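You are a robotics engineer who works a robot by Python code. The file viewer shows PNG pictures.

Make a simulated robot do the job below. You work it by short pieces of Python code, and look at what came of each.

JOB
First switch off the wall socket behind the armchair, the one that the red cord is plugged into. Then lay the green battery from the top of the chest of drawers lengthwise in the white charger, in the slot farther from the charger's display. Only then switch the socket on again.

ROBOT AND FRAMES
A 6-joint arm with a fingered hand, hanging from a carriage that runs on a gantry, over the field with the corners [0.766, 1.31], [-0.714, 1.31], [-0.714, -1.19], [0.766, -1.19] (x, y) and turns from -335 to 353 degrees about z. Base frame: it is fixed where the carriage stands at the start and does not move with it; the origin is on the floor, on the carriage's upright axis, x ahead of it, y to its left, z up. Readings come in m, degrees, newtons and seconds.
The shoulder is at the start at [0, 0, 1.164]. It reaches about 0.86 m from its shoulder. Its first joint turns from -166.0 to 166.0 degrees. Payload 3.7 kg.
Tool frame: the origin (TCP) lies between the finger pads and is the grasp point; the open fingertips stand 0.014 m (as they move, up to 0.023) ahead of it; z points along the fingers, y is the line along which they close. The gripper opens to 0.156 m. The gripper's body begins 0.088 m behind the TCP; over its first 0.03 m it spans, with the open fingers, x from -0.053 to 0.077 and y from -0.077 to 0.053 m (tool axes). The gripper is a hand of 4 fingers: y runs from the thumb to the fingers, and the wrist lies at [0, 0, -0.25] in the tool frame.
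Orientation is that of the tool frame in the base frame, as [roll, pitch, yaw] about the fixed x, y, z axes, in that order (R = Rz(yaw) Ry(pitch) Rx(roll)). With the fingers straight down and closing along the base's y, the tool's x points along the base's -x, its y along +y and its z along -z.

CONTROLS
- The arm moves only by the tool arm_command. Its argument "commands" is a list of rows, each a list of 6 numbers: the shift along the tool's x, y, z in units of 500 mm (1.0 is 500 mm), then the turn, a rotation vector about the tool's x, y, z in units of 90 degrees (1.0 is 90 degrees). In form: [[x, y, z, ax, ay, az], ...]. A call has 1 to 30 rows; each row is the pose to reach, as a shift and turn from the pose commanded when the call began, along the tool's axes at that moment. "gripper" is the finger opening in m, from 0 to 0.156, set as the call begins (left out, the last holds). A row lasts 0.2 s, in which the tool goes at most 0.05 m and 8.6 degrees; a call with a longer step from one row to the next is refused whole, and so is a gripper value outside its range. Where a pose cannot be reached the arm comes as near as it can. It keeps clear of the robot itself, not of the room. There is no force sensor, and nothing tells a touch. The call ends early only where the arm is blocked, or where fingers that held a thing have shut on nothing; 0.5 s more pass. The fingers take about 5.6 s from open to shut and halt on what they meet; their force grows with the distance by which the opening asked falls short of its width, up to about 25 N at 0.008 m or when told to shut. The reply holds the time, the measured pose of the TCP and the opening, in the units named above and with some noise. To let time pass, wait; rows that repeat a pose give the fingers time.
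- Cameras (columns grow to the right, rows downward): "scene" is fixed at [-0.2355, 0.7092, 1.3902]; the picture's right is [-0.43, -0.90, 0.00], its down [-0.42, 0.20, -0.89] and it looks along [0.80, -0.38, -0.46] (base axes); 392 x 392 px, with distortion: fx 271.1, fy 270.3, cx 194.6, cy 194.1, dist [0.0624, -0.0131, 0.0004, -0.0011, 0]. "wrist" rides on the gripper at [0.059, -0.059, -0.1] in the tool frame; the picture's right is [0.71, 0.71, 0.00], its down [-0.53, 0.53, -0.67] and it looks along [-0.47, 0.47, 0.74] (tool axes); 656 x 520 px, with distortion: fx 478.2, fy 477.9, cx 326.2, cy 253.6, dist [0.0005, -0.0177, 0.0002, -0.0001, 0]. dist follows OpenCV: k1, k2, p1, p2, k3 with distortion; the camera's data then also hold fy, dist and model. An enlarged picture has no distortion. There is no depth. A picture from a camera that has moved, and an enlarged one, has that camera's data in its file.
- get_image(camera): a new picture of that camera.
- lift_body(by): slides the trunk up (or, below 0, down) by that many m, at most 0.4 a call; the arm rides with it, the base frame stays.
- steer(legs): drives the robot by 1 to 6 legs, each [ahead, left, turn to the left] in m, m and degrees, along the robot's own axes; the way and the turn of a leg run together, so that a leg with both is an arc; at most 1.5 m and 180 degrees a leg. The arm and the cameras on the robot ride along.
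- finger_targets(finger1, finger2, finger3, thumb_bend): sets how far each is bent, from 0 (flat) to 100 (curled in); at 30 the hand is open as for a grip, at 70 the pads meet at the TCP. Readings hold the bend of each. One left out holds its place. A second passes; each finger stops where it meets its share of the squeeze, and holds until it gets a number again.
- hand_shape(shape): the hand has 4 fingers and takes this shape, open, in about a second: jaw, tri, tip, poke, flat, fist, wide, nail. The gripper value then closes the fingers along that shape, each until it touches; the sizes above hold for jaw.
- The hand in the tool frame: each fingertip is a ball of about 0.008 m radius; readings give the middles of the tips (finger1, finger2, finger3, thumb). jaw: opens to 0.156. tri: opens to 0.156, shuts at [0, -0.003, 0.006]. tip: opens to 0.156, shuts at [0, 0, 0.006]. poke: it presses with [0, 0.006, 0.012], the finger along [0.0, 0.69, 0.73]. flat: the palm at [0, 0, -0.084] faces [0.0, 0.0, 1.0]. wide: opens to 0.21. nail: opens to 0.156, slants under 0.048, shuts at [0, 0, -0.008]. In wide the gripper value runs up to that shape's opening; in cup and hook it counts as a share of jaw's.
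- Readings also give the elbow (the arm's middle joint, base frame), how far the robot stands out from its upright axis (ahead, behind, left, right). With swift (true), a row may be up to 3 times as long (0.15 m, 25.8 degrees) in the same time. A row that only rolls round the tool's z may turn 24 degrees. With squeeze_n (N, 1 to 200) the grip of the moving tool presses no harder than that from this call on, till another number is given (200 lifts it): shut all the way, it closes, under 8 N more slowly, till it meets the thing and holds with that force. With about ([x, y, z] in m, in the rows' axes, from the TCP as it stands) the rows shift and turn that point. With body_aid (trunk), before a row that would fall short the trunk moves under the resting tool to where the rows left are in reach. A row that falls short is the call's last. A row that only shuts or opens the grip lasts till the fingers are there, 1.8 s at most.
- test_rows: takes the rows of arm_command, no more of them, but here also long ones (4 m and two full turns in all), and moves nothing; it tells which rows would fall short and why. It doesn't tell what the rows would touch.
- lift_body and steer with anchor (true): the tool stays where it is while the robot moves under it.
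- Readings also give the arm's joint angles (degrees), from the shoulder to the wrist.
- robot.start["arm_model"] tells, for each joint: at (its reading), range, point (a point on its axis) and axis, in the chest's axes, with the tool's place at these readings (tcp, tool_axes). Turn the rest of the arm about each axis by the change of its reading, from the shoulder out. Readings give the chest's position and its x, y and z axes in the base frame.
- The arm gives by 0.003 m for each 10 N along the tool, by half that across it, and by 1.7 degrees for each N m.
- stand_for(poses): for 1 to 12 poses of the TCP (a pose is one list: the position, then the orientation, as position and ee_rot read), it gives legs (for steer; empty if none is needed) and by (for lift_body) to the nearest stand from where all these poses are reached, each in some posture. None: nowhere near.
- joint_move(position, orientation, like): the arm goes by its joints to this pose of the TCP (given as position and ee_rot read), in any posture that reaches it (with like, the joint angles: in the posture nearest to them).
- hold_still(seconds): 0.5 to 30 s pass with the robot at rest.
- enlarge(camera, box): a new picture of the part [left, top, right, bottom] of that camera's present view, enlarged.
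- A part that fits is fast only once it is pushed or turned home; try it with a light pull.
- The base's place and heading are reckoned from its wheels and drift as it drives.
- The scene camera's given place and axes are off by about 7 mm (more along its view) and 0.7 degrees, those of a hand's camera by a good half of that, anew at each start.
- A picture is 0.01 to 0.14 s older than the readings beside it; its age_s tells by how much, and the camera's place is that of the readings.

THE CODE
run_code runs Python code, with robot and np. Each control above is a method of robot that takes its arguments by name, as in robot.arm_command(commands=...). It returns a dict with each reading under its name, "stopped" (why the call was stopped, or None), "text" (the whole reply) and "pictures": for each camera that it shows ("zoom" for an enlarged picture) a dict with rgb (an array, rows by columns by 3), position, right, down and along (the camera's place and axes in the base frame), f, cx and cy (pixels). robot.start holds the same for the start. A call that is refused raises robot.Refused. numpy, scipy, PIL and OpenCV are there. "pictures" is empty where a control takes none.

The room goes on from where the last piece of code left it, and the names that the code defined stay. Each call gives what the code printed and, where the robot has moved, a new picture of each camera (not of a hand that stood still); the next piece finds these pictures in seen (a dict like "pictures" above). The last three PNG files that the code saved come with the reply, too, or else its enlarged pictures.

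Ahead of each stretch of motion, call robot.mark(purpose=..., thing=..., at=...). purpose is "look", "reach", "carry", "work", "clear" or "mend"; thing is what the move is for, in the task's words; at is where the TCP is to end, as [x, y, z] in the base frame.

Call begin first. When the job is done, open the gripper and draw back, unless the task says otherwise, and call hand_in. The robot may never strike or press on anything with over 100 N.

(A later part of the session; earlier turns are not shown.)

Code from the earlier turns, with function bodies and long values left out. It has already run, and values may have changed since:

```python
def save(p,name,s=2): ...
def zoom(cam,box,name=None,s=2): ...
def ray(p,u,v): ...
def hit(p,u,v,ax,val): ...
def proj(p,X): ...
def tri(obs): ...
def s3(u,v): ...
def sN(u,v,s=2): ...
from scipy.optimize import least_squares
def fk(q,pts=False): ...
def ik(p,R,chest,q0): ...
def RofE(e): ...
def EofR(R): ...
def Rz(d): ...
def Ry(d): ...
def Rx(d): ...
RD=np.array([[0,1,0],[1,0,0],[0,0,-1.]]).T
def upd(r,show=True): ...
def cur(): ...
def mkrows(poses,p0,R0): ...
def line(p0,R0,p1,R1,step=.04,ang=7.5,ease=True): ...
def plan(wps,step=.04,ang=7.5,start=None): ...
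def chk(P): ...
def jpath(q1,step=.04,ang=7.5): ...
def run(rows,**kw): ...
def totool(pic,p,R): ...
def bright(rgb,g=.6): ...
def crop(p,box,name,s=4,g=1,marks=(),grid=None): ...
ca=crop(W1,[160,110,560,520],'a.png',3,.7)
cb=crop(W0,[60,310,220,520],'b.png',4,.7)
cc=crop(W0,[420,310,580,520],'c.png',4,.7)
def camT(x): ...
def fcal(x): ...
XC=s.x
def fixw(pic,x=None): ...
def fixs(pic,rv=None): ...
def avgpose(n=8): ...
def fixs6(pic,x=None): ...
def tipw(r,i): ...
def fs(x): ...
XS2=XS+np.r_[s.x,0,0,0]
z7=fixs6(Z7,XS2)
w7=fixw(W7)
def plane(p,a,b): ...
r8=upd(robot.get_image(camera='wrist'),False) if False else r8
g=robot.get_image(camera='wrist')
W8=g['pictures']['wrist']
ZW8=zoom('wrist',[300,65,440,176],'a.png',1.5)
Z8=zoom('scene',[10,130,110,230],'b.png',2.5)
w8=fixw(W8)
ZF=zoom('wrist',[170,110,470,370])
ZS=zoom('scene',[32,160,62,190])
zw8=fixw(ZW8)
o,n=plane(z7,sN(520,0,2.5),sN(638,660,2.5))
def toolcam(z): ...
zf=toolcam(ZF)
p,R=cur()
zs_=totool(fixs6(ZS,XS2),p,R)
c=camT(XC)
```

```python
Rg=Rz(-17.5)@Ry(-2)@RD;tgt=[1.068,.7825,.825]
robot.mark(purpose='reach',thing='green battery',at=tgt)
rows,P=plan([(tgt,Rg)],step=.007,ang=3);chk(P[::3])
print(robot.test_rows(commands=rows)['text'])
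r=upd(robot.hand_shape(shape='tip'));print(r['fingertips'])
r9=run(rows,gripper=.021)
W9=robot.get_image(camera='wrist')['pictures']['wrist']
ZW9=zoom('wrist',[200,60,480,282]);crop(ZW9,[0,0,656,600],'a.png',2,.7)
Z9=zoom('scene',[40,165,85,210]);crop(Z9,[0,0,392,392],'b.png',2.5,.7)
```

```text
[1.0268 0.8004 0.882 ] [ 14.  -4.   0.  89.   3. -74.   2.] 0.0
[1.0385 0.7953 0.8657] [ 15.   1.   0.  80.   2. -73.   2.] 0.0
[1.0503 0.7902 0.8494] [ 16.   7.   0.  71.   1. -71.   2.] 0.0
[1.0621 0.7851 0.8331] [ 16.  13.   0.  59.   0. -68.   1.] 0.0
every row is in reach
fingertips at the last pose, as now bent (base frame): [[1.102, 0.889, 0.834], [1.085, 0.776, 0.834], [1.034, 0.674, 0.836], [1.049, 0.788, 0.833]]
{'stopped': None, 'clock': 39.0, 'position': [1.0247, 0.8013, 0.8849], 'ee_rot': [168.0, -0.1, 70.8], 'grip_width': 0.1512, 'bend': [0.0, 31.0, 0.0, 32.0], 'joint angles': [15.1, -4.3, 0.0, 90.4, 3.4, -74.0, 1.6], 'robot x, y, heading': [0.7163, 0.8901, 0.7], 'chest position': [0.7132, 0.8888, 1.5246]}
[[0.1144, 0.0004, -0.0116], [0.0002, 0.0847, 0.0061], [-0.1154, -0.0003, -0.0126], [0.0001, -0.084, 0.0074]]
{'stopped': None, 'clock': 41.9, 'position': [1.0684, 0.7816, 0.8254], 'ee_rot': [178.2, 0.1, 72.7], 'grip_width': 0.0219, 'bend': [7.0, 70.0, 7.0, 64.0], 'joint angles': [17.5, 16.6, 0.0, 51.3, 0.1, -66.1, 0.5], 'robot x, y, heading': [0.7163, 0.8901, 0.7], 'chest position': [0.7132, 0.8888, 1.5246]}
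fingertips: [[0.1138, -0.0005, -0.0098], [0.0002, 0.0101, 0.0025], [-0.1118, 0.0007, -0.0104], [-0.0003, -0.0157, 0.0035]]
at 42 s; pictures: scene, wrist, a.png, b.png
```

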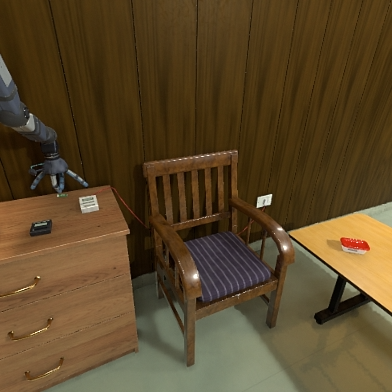

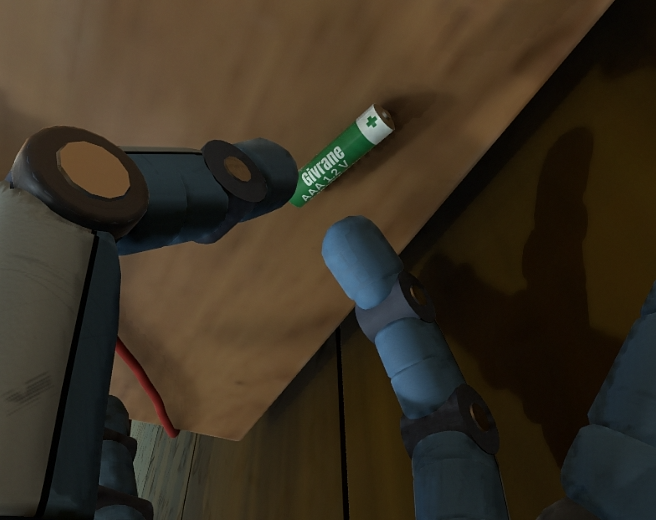

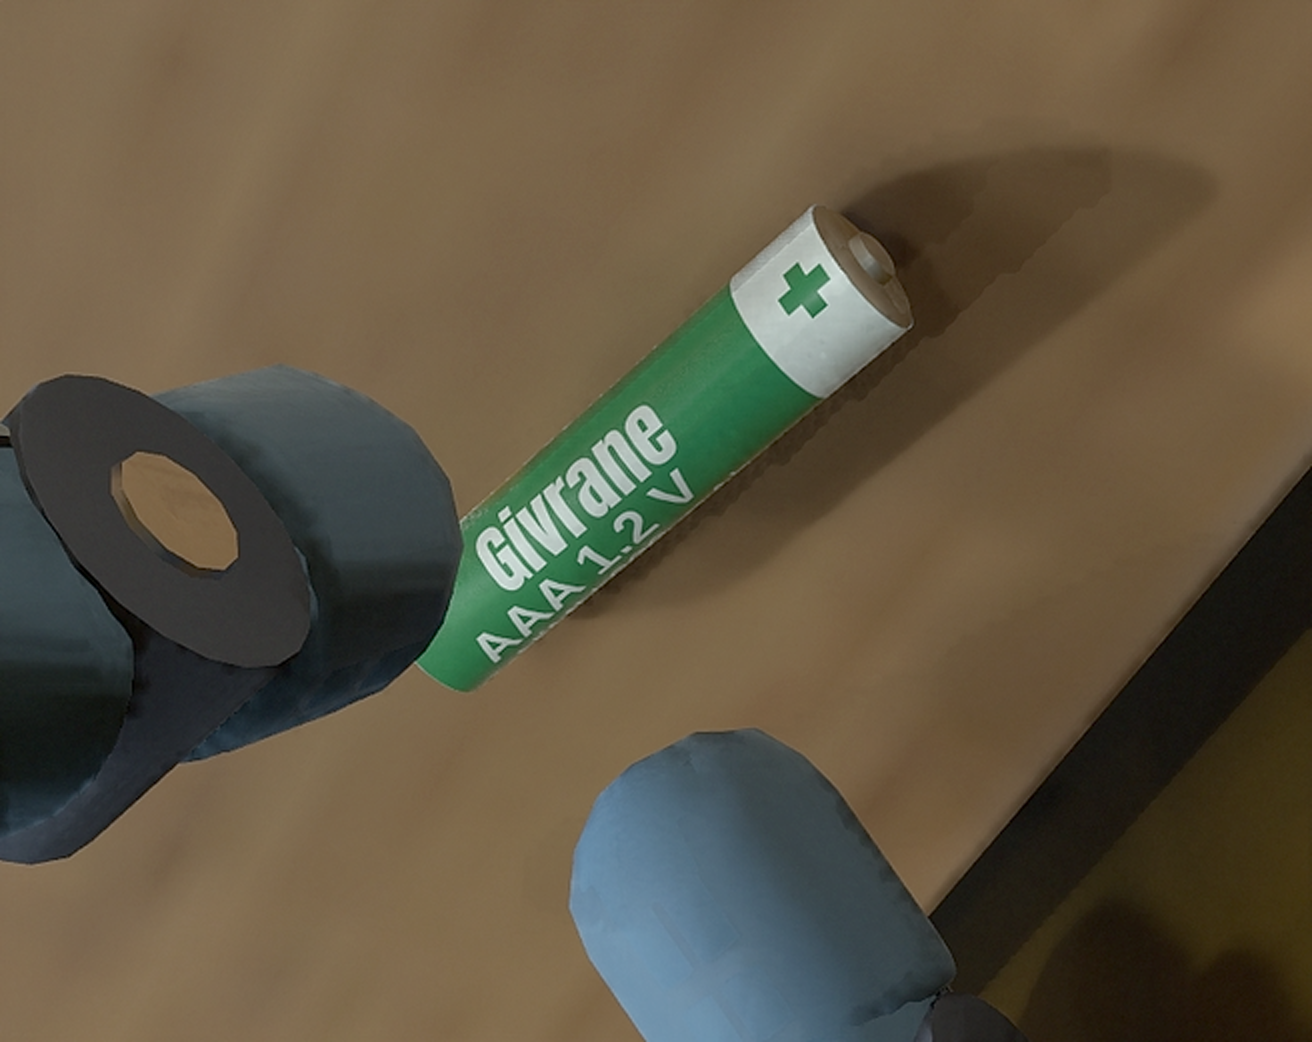

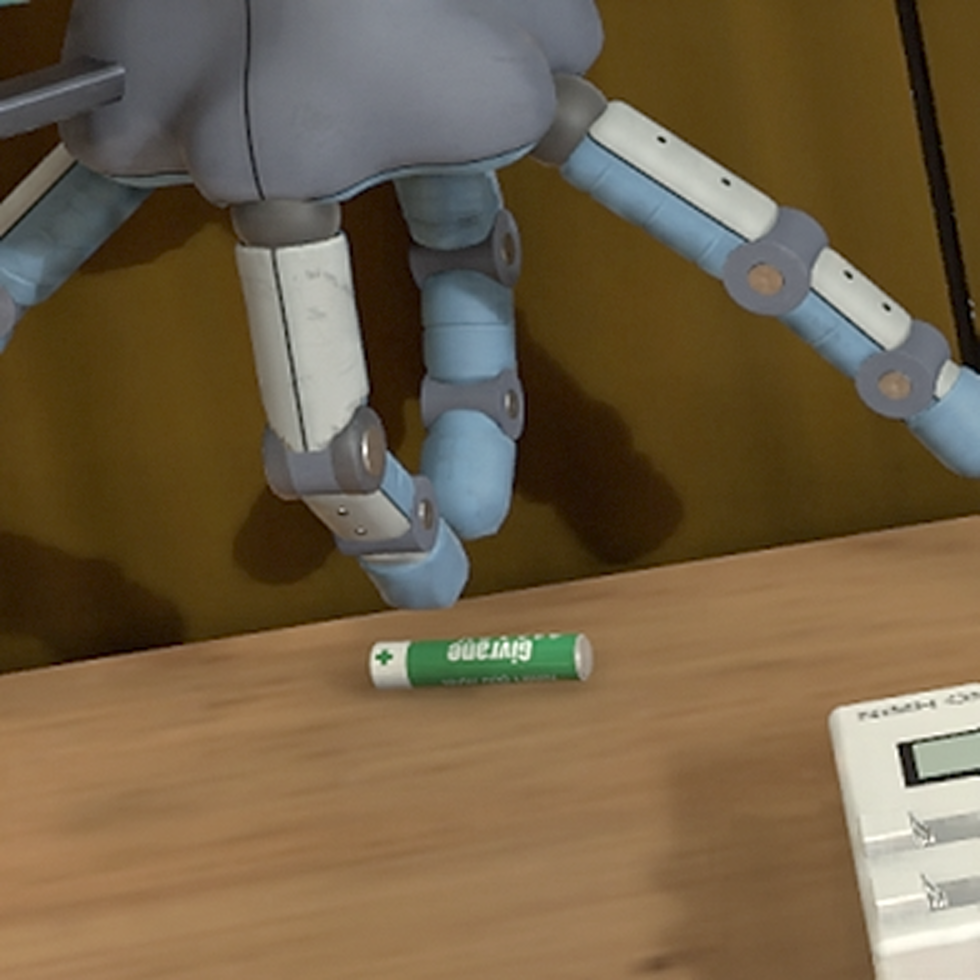

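```python
c=camT(XC);z9=toolcam(ZW9)
print('pins th',hit(z9,*sN(180,510),0,.0087),hit(c,95,169,0,.0097),' f2',hit(c,418,296,0,.0087),hit(c,482,418,0,.0097))
print('tips',hit(z9,*sN(318,548),0,0),hit(z9,*sN(700,875),0,0))
print(robot.test_rows(commands=[[0,0,0,0,0,0]]))  if False else None
t=robot.test_rows(commands=[[0,0,0,0,0,0]]);print(t['text'],t.keys())
zw9=fixw(ZW9);print(zw9['pt'],EofR(zw9['Rt']))
for n,a,b in (('plus',(670,224),(804,290)),('nub',(735,176),(876,256)),('A',(330,641),(489,662)),('V',(549,451),(691,501)),('face',(721.5,187),(862,267))):
    print(n,tri([(zw8,*sN(*a,1.5)),(zw9,*sN(*b))]))
print('corner',tri([(w7,169.5,183.5),(w8,283,350.5),(fixw(W9),239.5,441)]),tri([(w8,283,350.5),(fixw(W9),239.5,441)]))
# scene camera tied to the pins
p,R=zw9['pt'],zw9['Rt']
pins=[hit(z9,*sN(180,510),0,.0087),hit(c,95,169,0,.0097),hit(c,418,296,0,.0087),hit(c,482,418,0,.0097)]
ob=[(p+R@(x*[-1,1,1]),sN(*u,2.5)) for x,u in zip(pins,((427,513),(372,449),(511,402),(508,246)))]
s=least_squares(lambda v:np.r_[np.concatenate([proj(fixs6(Z9,XS2+np.r_[v,0,0,0]),X)-uv for X,uv in ob]),v/.01],np.zeros(3));print(s.x,s.fun)
XS3=XS2+np.r_[s.x,0,0,0]
print('plus',tri([(fixs6(Z9,XS3),*sN(384.5,657,2.5)),(zw9,*sN(804,290))]))
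for Z in (.777,.779,.781):
    a=hit(zw9,*sN(862,267),2,Z+.00525);b=hit(fixs6(Z9,XS3),*sN(584,657,2.5),2,Z+.00525)
    d1=ray(zw9,*sN(812,206))[1];d2=ray(zw9,*sN(912,328))[1]
    print(Z,a,b,(np.arccos(d1@d2)*np.linalg.norm(a-zw9['position'])).round(5), hit(zw9,*sN(470,691),2,Z+.0075)-hit(zw9,*sN(912,328),2,Z+.0075))
```

```text
pins th [ 0.0087 -0.0309 -0.0145] [ 0.0097 -0.0529 -0.0405]  f2 [ 0.0087  0.0296 -0.0105] [ 0.0097  0.0465 -0.0401]
tips [ 0.     -0.0181  0.0059] [0.     0.0124 0.0031]
every row is in reach
fingertips at the last pose, as now bent (base frame): [[1.102, 0.889, 0.835], [1.078, 0.779, 0.823], [1.034, 0.675, 0.836], [1.053, 0.786, 0.821]] dict_keys(['stopped', 'text', 'every row is in reach', 'fingertips at the last pose, as now bent (base frame)', 'pictures'])
[1.0677 0.7815 0.8259] [178.2371   0.0036  72.644 ]
plus (array([1.0765, 0.8006, 0.7916]), [np.float64(0.0001973108480770094), np.float64(0.00019731084807686602)])
nub (array([1.0807, 0.8033, 0.7879]), [np.float64(0.00017577929295369937), np.float64(0.00017577929295391518)])
A (array([1.0713, 0.7647, 0.7918]), [np.float64(0.00023687767856474172), np.float64(0.0002368776785647412)])
V (array([1.0776, 0.7837, 0.7921]), [np.float64(0.00022173551034599707), np.float64(0.00022173551034597314)])
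face (array([1.0803, 0.8023, 0.7879]), [np.float64(0.00012424204056831595), np.float64(0.00012424204056825155)])
corner (array([1.1221, 0.5636, 0.7814]), [np.float64(0.001730020314407302), np.float64(0.0007196940501536221), np.float64(0.0012442647902304353)]) (array([1.123 , 0.5597, 0.7787]), [np.float64(0.0004381520089275563), np.float64(0.00043815200892752753)])
[ 0.0012 -0.0008 -0.001 ] [-0.1511 -0.109   0.0472 -0.2494  0.052   0.178   0.0562  0.2045  0.1151
 -0.076  -0.0981]
plus (array([1.0772, 0.7997, 0.7897]), [np.float64(0.0002249441107875172), np.float64(0.00022494411078762463)])
0.777 [1.0825 0.8002 0.7823] [1.076  0.761  0.7823] 0.01067 [-0.0136 -0.0419  0.    ]
0.779 [1.0817 0.801  0.7843] [1.0716 0.7608 0.7843] 0.01051 [-0.0134 -0.0413  0.    ]
0.781 [1.081  0.8017 0.7863] [1.0672 0.7606 0.7863] 0.01036 [-0.0133 -0.0407  0.    ]
at 42 s; pictures: scene, wrist
```

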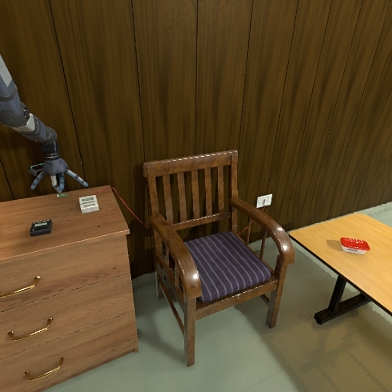

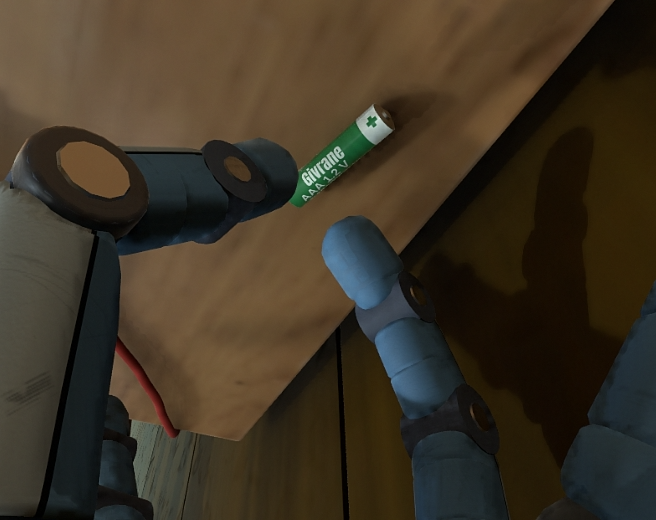

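```python
w9=fixw(W9)
o,n=plane(fixs6(Z9,XS3),sN(905,0,2.5),sN(967,350,2.5))
for w_,uv in ((w9,(338.5,340)),(w9,(345,518)),(w8,(386,368)),(w8,(418,518)),(w7,(296,256))):
    a,d=ray(w_,*uv);print('seam',a+d*((o-a)@n)/(d@n))
print('edge',hit(w9,239.5,441,2,.78),hit(w9,614,0,2,.78))
ZK=zoom('wrist',[260,190,560,520]);zk=toolcam(ZK);print(ZK['rgb'].shape)
def circ(cen,rad,x,n=24): return [np.array([x,cen[0]+rad*np.cos(t),cen[1]+rad*np.sin(t)]) for t in np.linspace(0,2*np.pi,n,endpoint=False)]
def ball(cam,t,r=.008): return (*proj(cam,t),cam['f']*r/((np.array(t)-cam['position'])@cam['along']))
crop(ZK,[0,0,700,700],'a.png',2,.6,marks=[proj(zk,X) for X in circ((.0465,-.0401),.0095,.009)]+[ball(zk,r9['fingertips'][1])])
crop(ZW9,[0,0,700,700],'b.png',2,.6,marks=[ball(z9,r9['fingertips'][1]),ball(z9,r9['fingertips'][3])])
```

```text
seam [1.1372 0.6704 0.766 ]
seam [1.1366 0.6695 0.8552]
seam [1.1371 0.6696 0.8494]
seam [1.1346 0.6688 0.9291]
seam [1.1401 0.6686 0.9318]
edge [1.1217 0.5631 0.78  ] [1.1217 0.8586 0.78  ]
(521, 656, 3)
at 42 s; pictures: a.png, b.png
```

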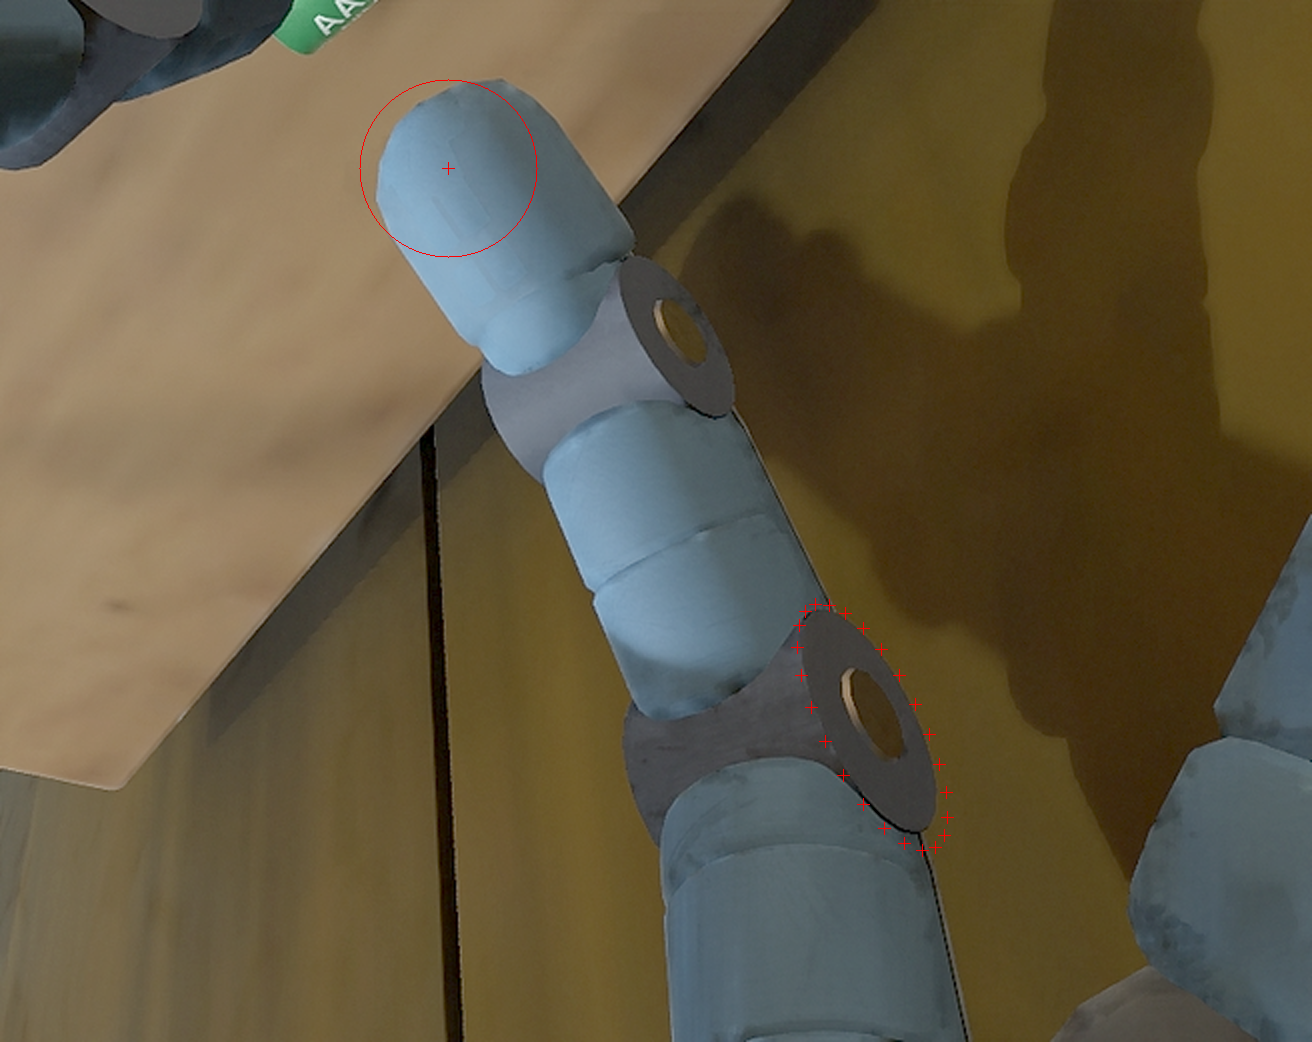

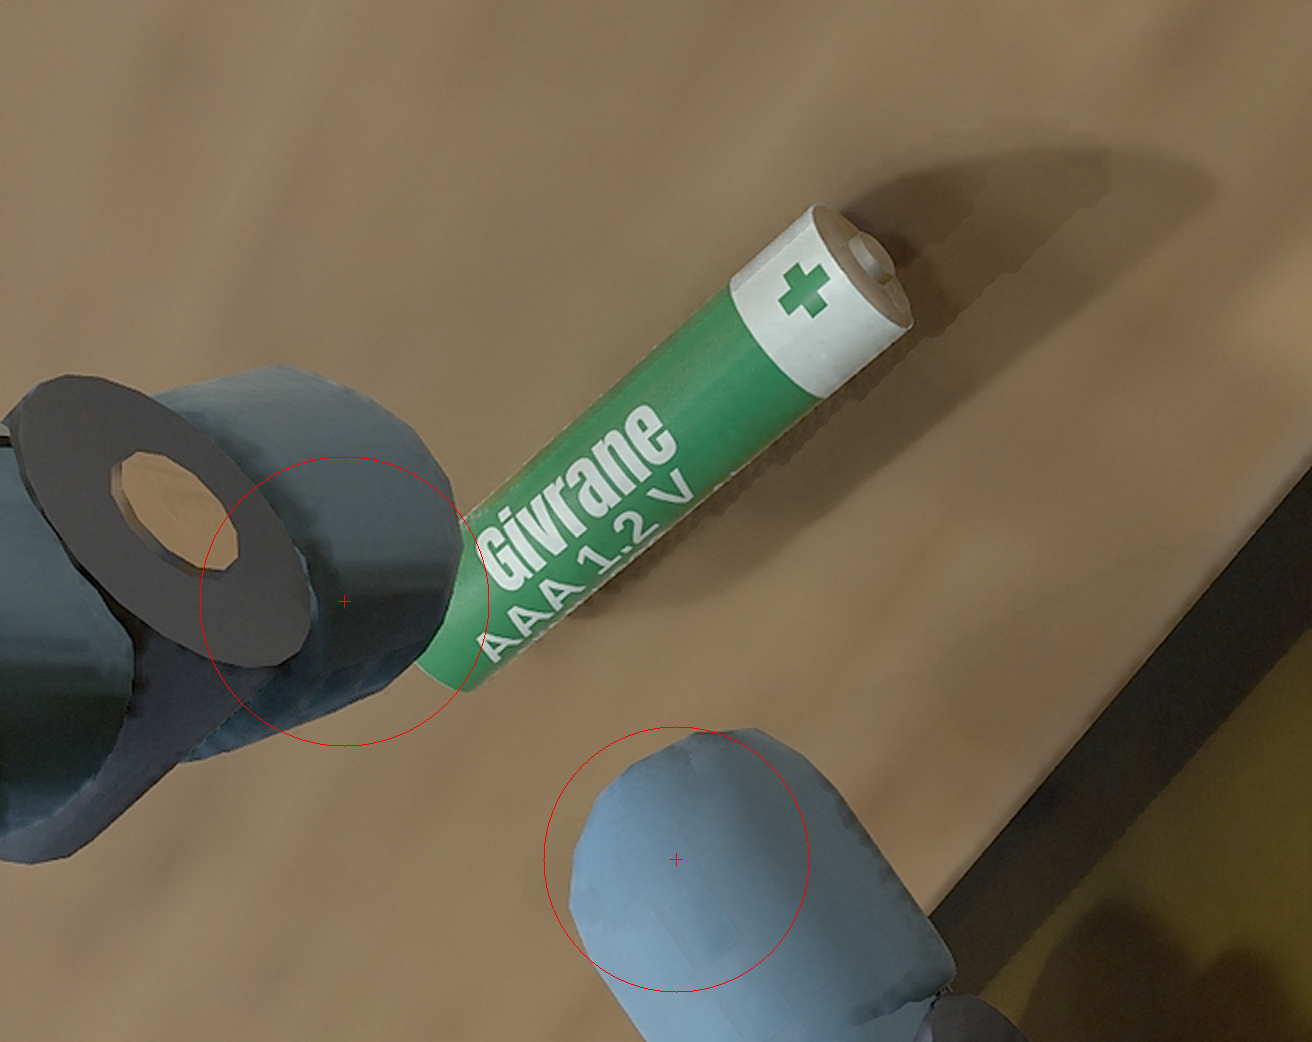

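```python
tgt=[1.0762,.7803,.7935]
robot.mark(purpose='reach',thing='green battery',at=tgt)
p,R=cur();p=(p+w9['pt']+np.array([1.068,.7825,.825]))/3
rows,P=plan([([1.0760,.7803,.811],None,.009),(tgt,None,.006)],start=(p,R))
r10=run(rows,gripper=.027)
W10=robot.get_image(camera='wrist')['pictures']['wrist']
ZW10=zoom('wrist',[180,100,460,322]);crop(ZW10,[0,0,656,600],'a.png',2,.7)
Z10=zoom('scene',[47,177,77,207]);crop(Z10,[0,0,392,392],'b.png',2.5,.7)
```

```text
{'stopped': None, 'clock': 43.4, 'position': [1.0757, 0.78, 0.7948], 'ee_rot': [178.5, 0.0, 72.6], 'grip_width': 0.0279, 'bend': [2.0, 63.0, 4.0, 62.0], 'joint angles': [17.4, 28.4, 0.0, 21.8, 0.1, -48.7, 0.6], 'robot x, y, heading': [0.7162, 0.8901, 0.7], 'chest position': [0.7131, 0.8888, 1.5248]}
fingertips: [[0.1139, -0.0002, -0.011], [0.0002, 0.0206, 0.0065], [-0.1139, 0.0009, -0.0113], [0.0002, -0.0206, 0.0046]]
at 43 s; pictures: scene, wrist, a.png, b.png
```

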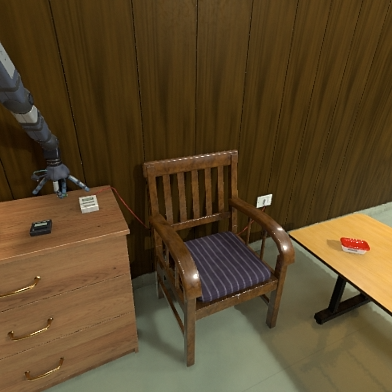

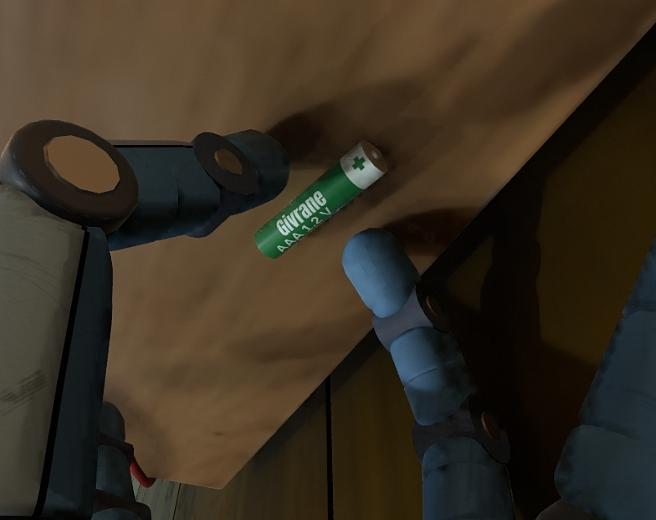

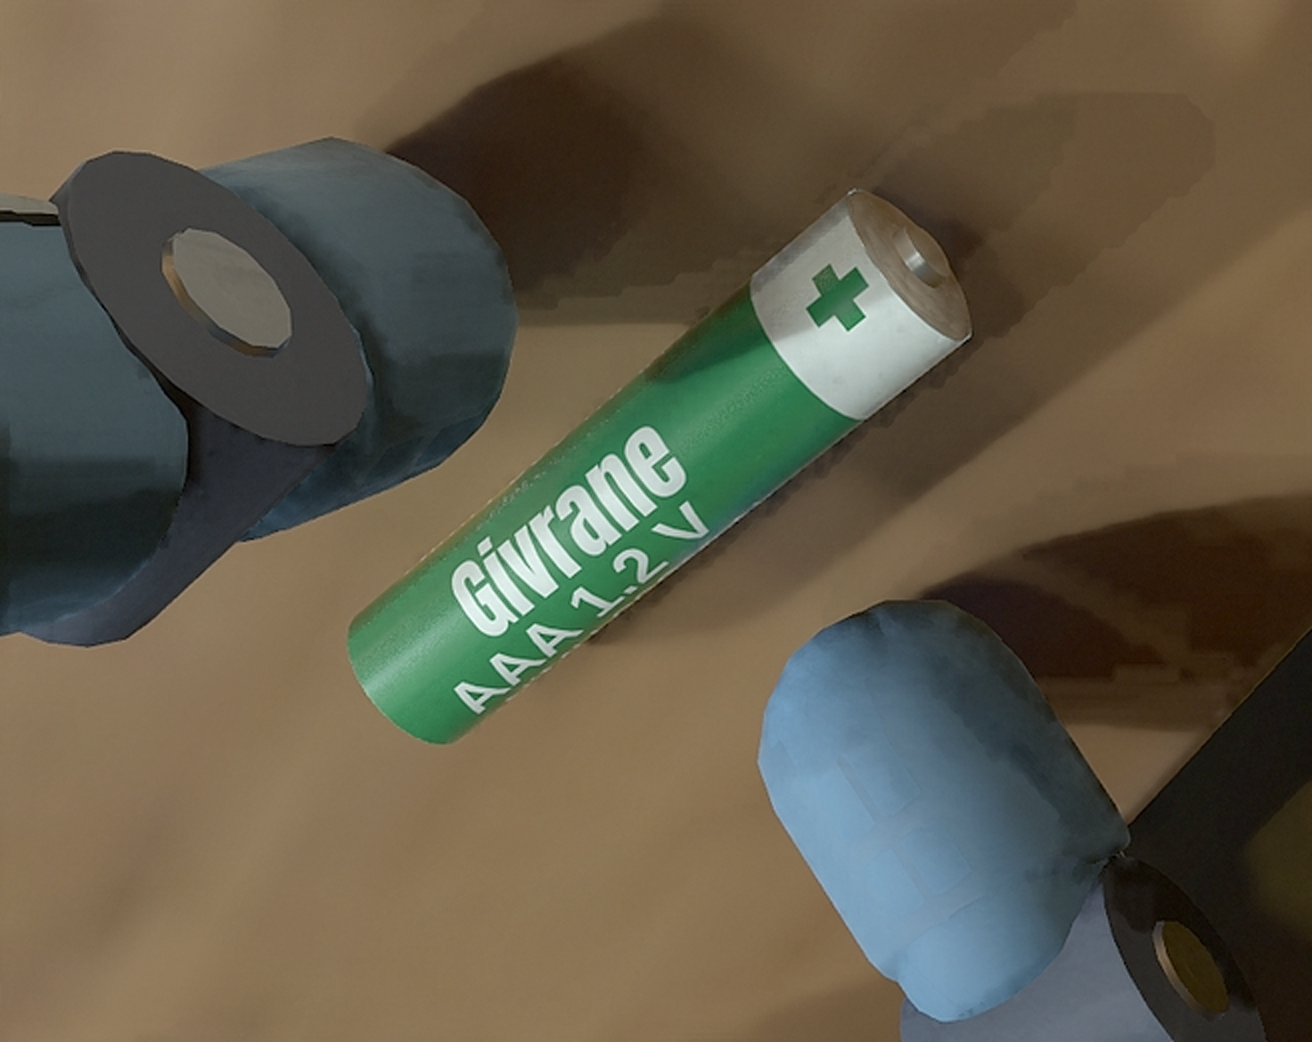

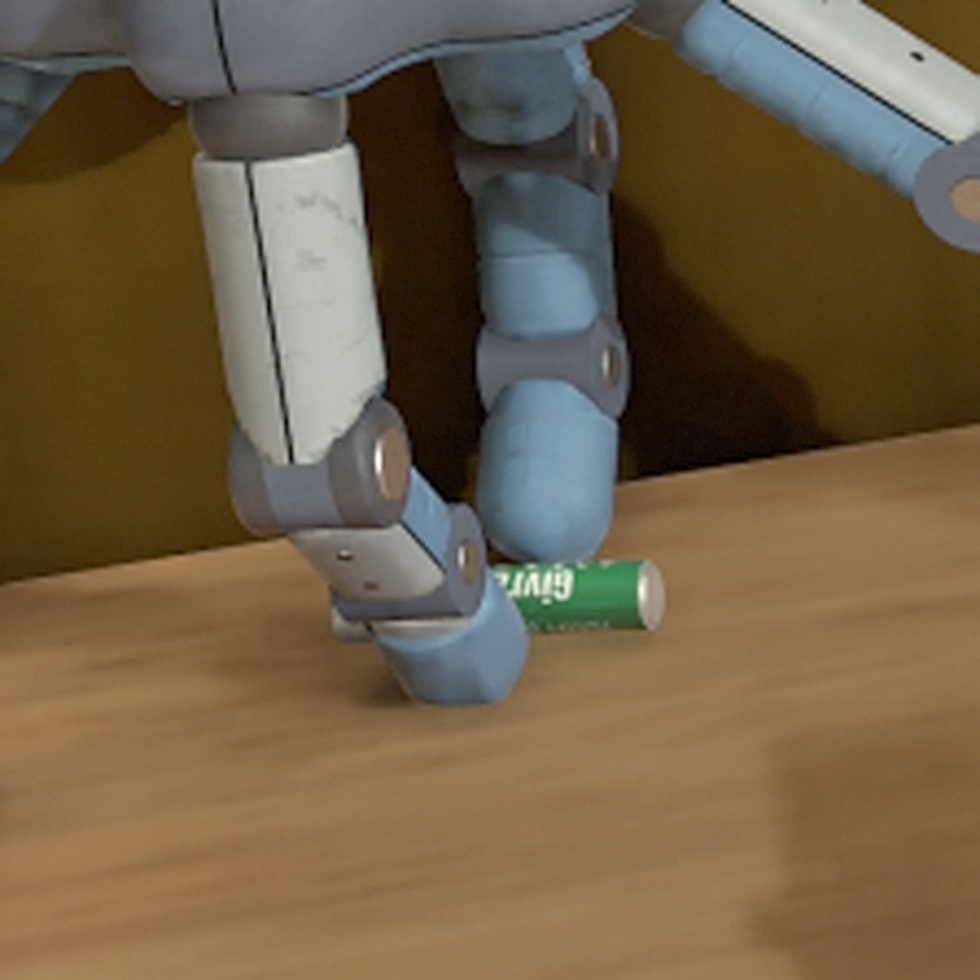

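```python
z10=toolcam(ZW10);zw10=fixw(ZW10);print(zw10['pt'])
pins=[hit(z10,*sN(232,288),0,.0087),hit(c,83,164,0,.0097),hit(z10,*sN(1195,968),0,.0087),hit(c,492,426,0,.0097)];print(pins)
print('tips',hit(z10,*sN(372,322),0,0),hit(z10,*sN(890,738),0,0))
p,R=zw10['pt'],zw10['Rt']
ob=[(p+R@(x*[-1,1,1]),sN(*u,2.5)) for x,u in zip(pins,((469,561),(392,463),(612,366),(601,136)))]
s=least_squares(lambda v:np.r_[np.concatenate([proj(fixs6(Z10,XS2+np.r_[v,0,0,0]),X)-uv for X,uv in ob]),v/.01],np.zeros(3));print(s.x,s.fun)
XS4=XS2+np.r_[s.x,0,0,0]
X,e=tri([(fixs6(Z9,XS4),*sN(384.5,657,2.5)),(zw10,*sN(837,297))]);print('plus',X,e,R.T@(X-p))
X,e=tri([(fixs6(Z10,XS4),*sN(651,595,2.5)),(zw10,*sN(404,681))]);print('minus face',X,e,R.T@(X-p))
def bysize(cam,a,b,D=.0105):
    o,d1=ray(cam,*a);d2=ray(cam,*b)[1];m=(d1+d2)/np.linalg.norm(d1+d2);return o+m*D/2/np.tan(np.arccos(d1@d2)/2)
print('face by size',bysize(z10,sN(853,191),sN(970,336)))
print('face tri',tri([(zw8,*sN(721.5,187,1.5)),(zw9,*sN(862,267)),(zw10,*sN(911,264))]))
for zt_ in (.008,.009,.010,.011):
    a=hit(z10,*sN(911,264),2,zt_);b=hit(z10,*sN(404,681),2,zt_);n_=hit(z10,*sN(927,251),2,zt_);print(a,b,np.linalg.norm(a-b),np.linalg.norm(n_-b))
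```

```text
[1.0761 0.7799 0.7941]
[array([ 0.0087, -0.0332, -0.0144]), array([ 0.0097, -0.0545, -0.041 ]), array([ 0.0087,  0.0376, -0.0092]), array([ 0.0097,  0.0507, -0.0406])]
tips [ 0.     -0.021   0.0065] [0.     0.0214 0.0055]
[ 0.0032 -0.0005 -0.0021] [ 0.1869 -0.2538 -0.4408 -0.5282  0.6331  0.3378 -0.3571  0.4985  0.3241
 -0.0524 -0.2076]
plus [1.0774 0.7999 0.7894] [np.float64(0.00029816238623148634), np.float64(0.0002981623862314147)] [ 0.0195 -0.0049  0.0046]
minus face [1.0685 0.7609 0.7853] [np.float64(2.4654926843079476e-05), np.float64(2.4654926842875494e-05)] [-0.0204 -0.0019  0.0087]
face by size [0.0212 0.0001 0.0124]
face tri (array([1.081 , 0.8019, 0.7865]), [np.float64(0.0003648935606964875), np.float64(0.0001024923360575293), np.float64(0.00039713467557918065)])
[ 0.0227 -0.0021  0.008 ] [-0.0199 -0.0022  0.008 ] 0.0425593621952049 0.04369967142194019
[ 0.0223 -0.0016  0.009 ] [-0.0206 -0.0017  0.009 ] 0.042957496344418915 0.044108472931293316
[ 0.022  -0.0011  0.01  ] [-0.0214 -0.0012  0.01  ] 0.04335563049363292 0.044517274440646425
[ 0.0216 -0.0006  0.011 ] [-0.0221 -0.0007  0.011 ] 0.043753764642846915 0.04492607594999955
at 43 s; pictures: none, as the robot has not moved
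```

```python
for d in (.001,.002,.004,.008):
    print(d,robot.test_rows(commands=[[0,0,d/.5,0,0,0]])['text'].split('\n')[0])
ch=np.array(r10['chest position'])
print(fk(r10['joint angles'])[0]+ch, fk(r9['joint angles'])[0]+ch)
for z_ in (.794,.793,.792,.791): print(ik(np.array([1.0757,.78,z_]),RofE(r10['ee_rot']),ch,r10['joint angles']))
```

```text
0.001 every row is in reach
0.002 every row is in reach
0.004 every row is in reach
0.008 would fall short: row 1 (row 1: the arm is stretched; short by 0.006 m and 0.0 degrees; the last pose is in reach with the trunk moved by -0.1 m; with body_aid the robot looks for a place from which the rows are in reach)
[1.076  0.7746 0.7957] [1.0672 0.7768 0.8269]
(array([ 16.6828,  28.4043,   0.    ,  21.2405,   0.0311, -48.1449,
         0.6973]), np.float64(2.7157406814244997e-08))
(array([ 16.683 ,  29.5238,   0.    ,  18.5627,   0.0302, -46.5867,
         0.6983]), np.float64(2.086815332286306e-11))
(array([ 16.6833,  31.7159,   0.    ,  13.4365,   0.0288, -43.638 ,
         0.7   ]), np.float64(0.00017132959364624876))
(array([ 16.6833,  31.6385,   0.    ,  13.4369,   0.0288, -43.5014,
         0.7001]), np.float64(0.0008826936859265414))
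at 43 s; pictures: scene, wrist
```

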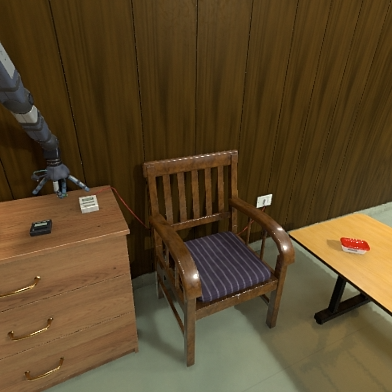

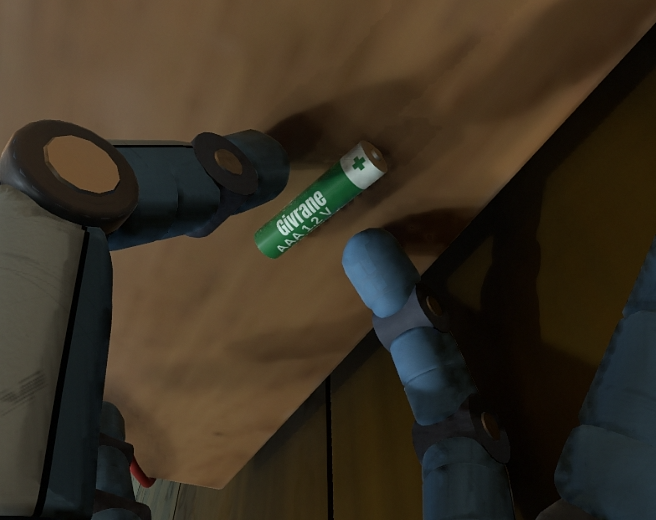

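```python
robot.mark(purpose='reach',thing='green battery',at=[1.076,.780,.7925])
r11=run([[0,0,.0015/.5,0,0,0],[0,0,.0015/.5,0,0,0]],gripper=0,squeeze_n=5)
W11=robot.get_image(camera='wrist')['pictures']['wrist']
ZW11=zoom('wrist',[180,100,460,322]);crop(ZW11,[0,0,656,600],'a.png',2,.7)
Z11=zoom('scene',[47,177,77,207]);crop(Z11,[0,0,392,392],'b.png',2.5,.7)
```

```text
{'stopped': None, 'clock': 44.5, 'position': [1.0804, 0.779, 0.7961], 'ee_rot': [178.2, 0.0, 72.7], 'grip_width': 0.0033, 'bend': [2.0, 69.0, 4.0, 68.0], 'joint angles': [17.4, 29.6, 0.0, 19.5, 0.1, -47.4, 0.7], 'robot x, y, heading': [0.7163, 0.8901, 0.7], 'chest position': [0.7133, 0.8886, 1.5248]}
fingertips: [[0.1139, -0.0002, -0.011], [-0.0004, 0.0103, 0.0074], [-0.1139, 0.0009, -0.0113], [0.0002, -0.0114, 0.0066]]
at 44 s; pictures: scene, wrist, a.png, b.png
```

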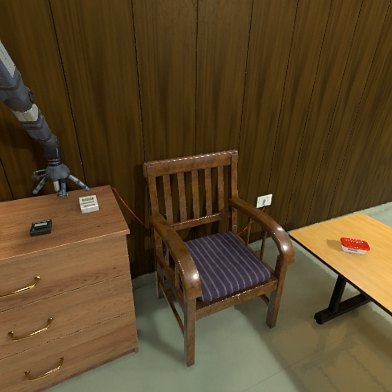

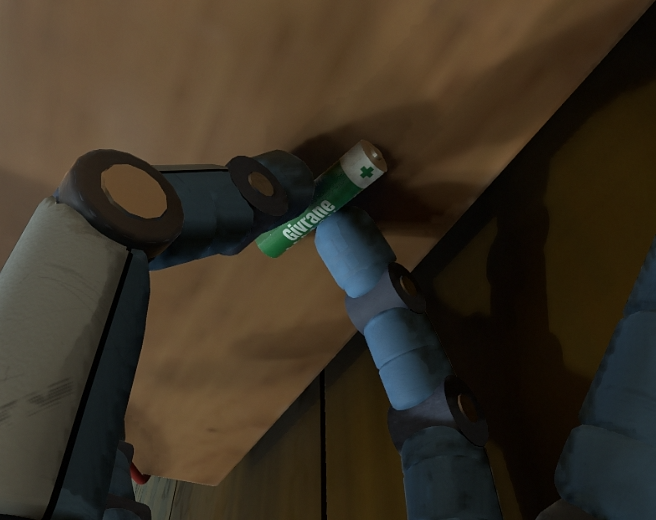

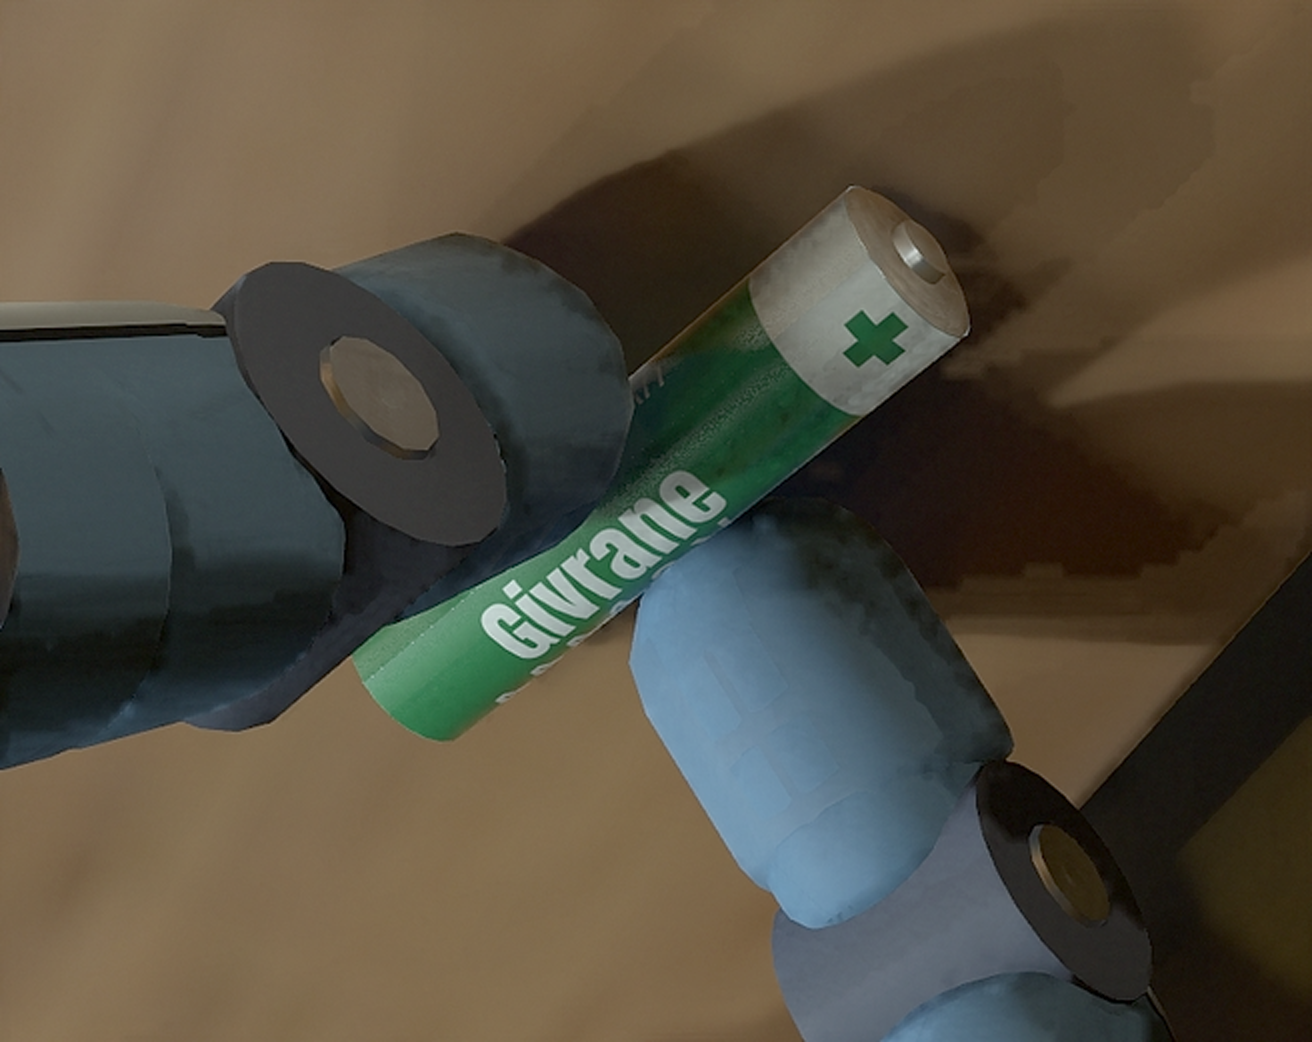

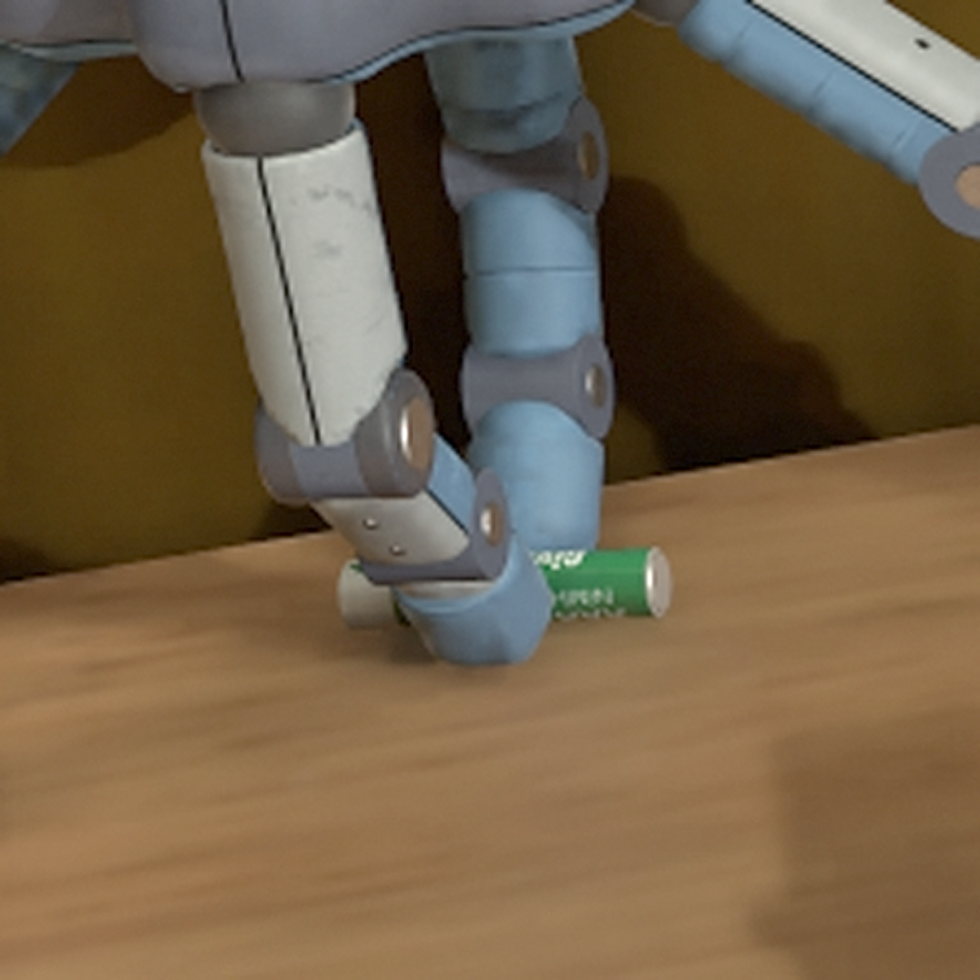

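```python
def rel(wps):
    # base-frame shifts (and optional turns) from the commanded pose
    R=cur()[1]
    return [[float(x) for x in (*(R.T@np.array(w[:3])/.5),*(R.T@np.array(w[3:] if len(w)>3 else [0,0,0])/90))] for w in wps]
robot.mark(purpose='carry',thing='green battery',at=[1.07,.781,.812])
r12=run(rel([[0,0,.003],[0,0,.007],[-.002,0,.013],[-.006,.001,.02]]))
W12=robot.get_image(camera='wrist')['pictures']['wrist']
ZW12=zoom('wrist',[180,100,460,322]);crop(ZW12,[0,0,656,600],'a.png',2,.7)
Z12=zoom('scene',[47,175,77,205]);crop(Z12,[0,0,392,392],'b.png',2.5,.7)
```

```text
{'stopped': 'stopped in row 4: the held thing left the tool; the commanded pose is now the measured one', 'clock': 46.0, 'position': [1.0712, 0.7811, 0.8129], 'ee_rot': [178.3, 0.0, 72.7], 'grip_width': 0.0, 'bend': [6.0, 70.0, 5.0, 70.0], 'joint angles': [17.5, 19.5, 0.0, 43.0, 0.1, -60.7, 0.5], 'robot x, y, heading': [0.7163, 0.8901, 0.7], 'chest position': [0.7132, 0.8888, 1.5246]}
fingertips: [[0.1128, 0.0003, -0.008], [0.0002, 0.0066, 0.0066], [-0.1139, 0.0009, -0.0113], [-0.0001, -0.0072, 0.0068]]
stopped in row 4: the held thing left the tool; the commanded pose is now the measured one
at 46 s; pictures: scene, wrist, a.png, b.png
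```

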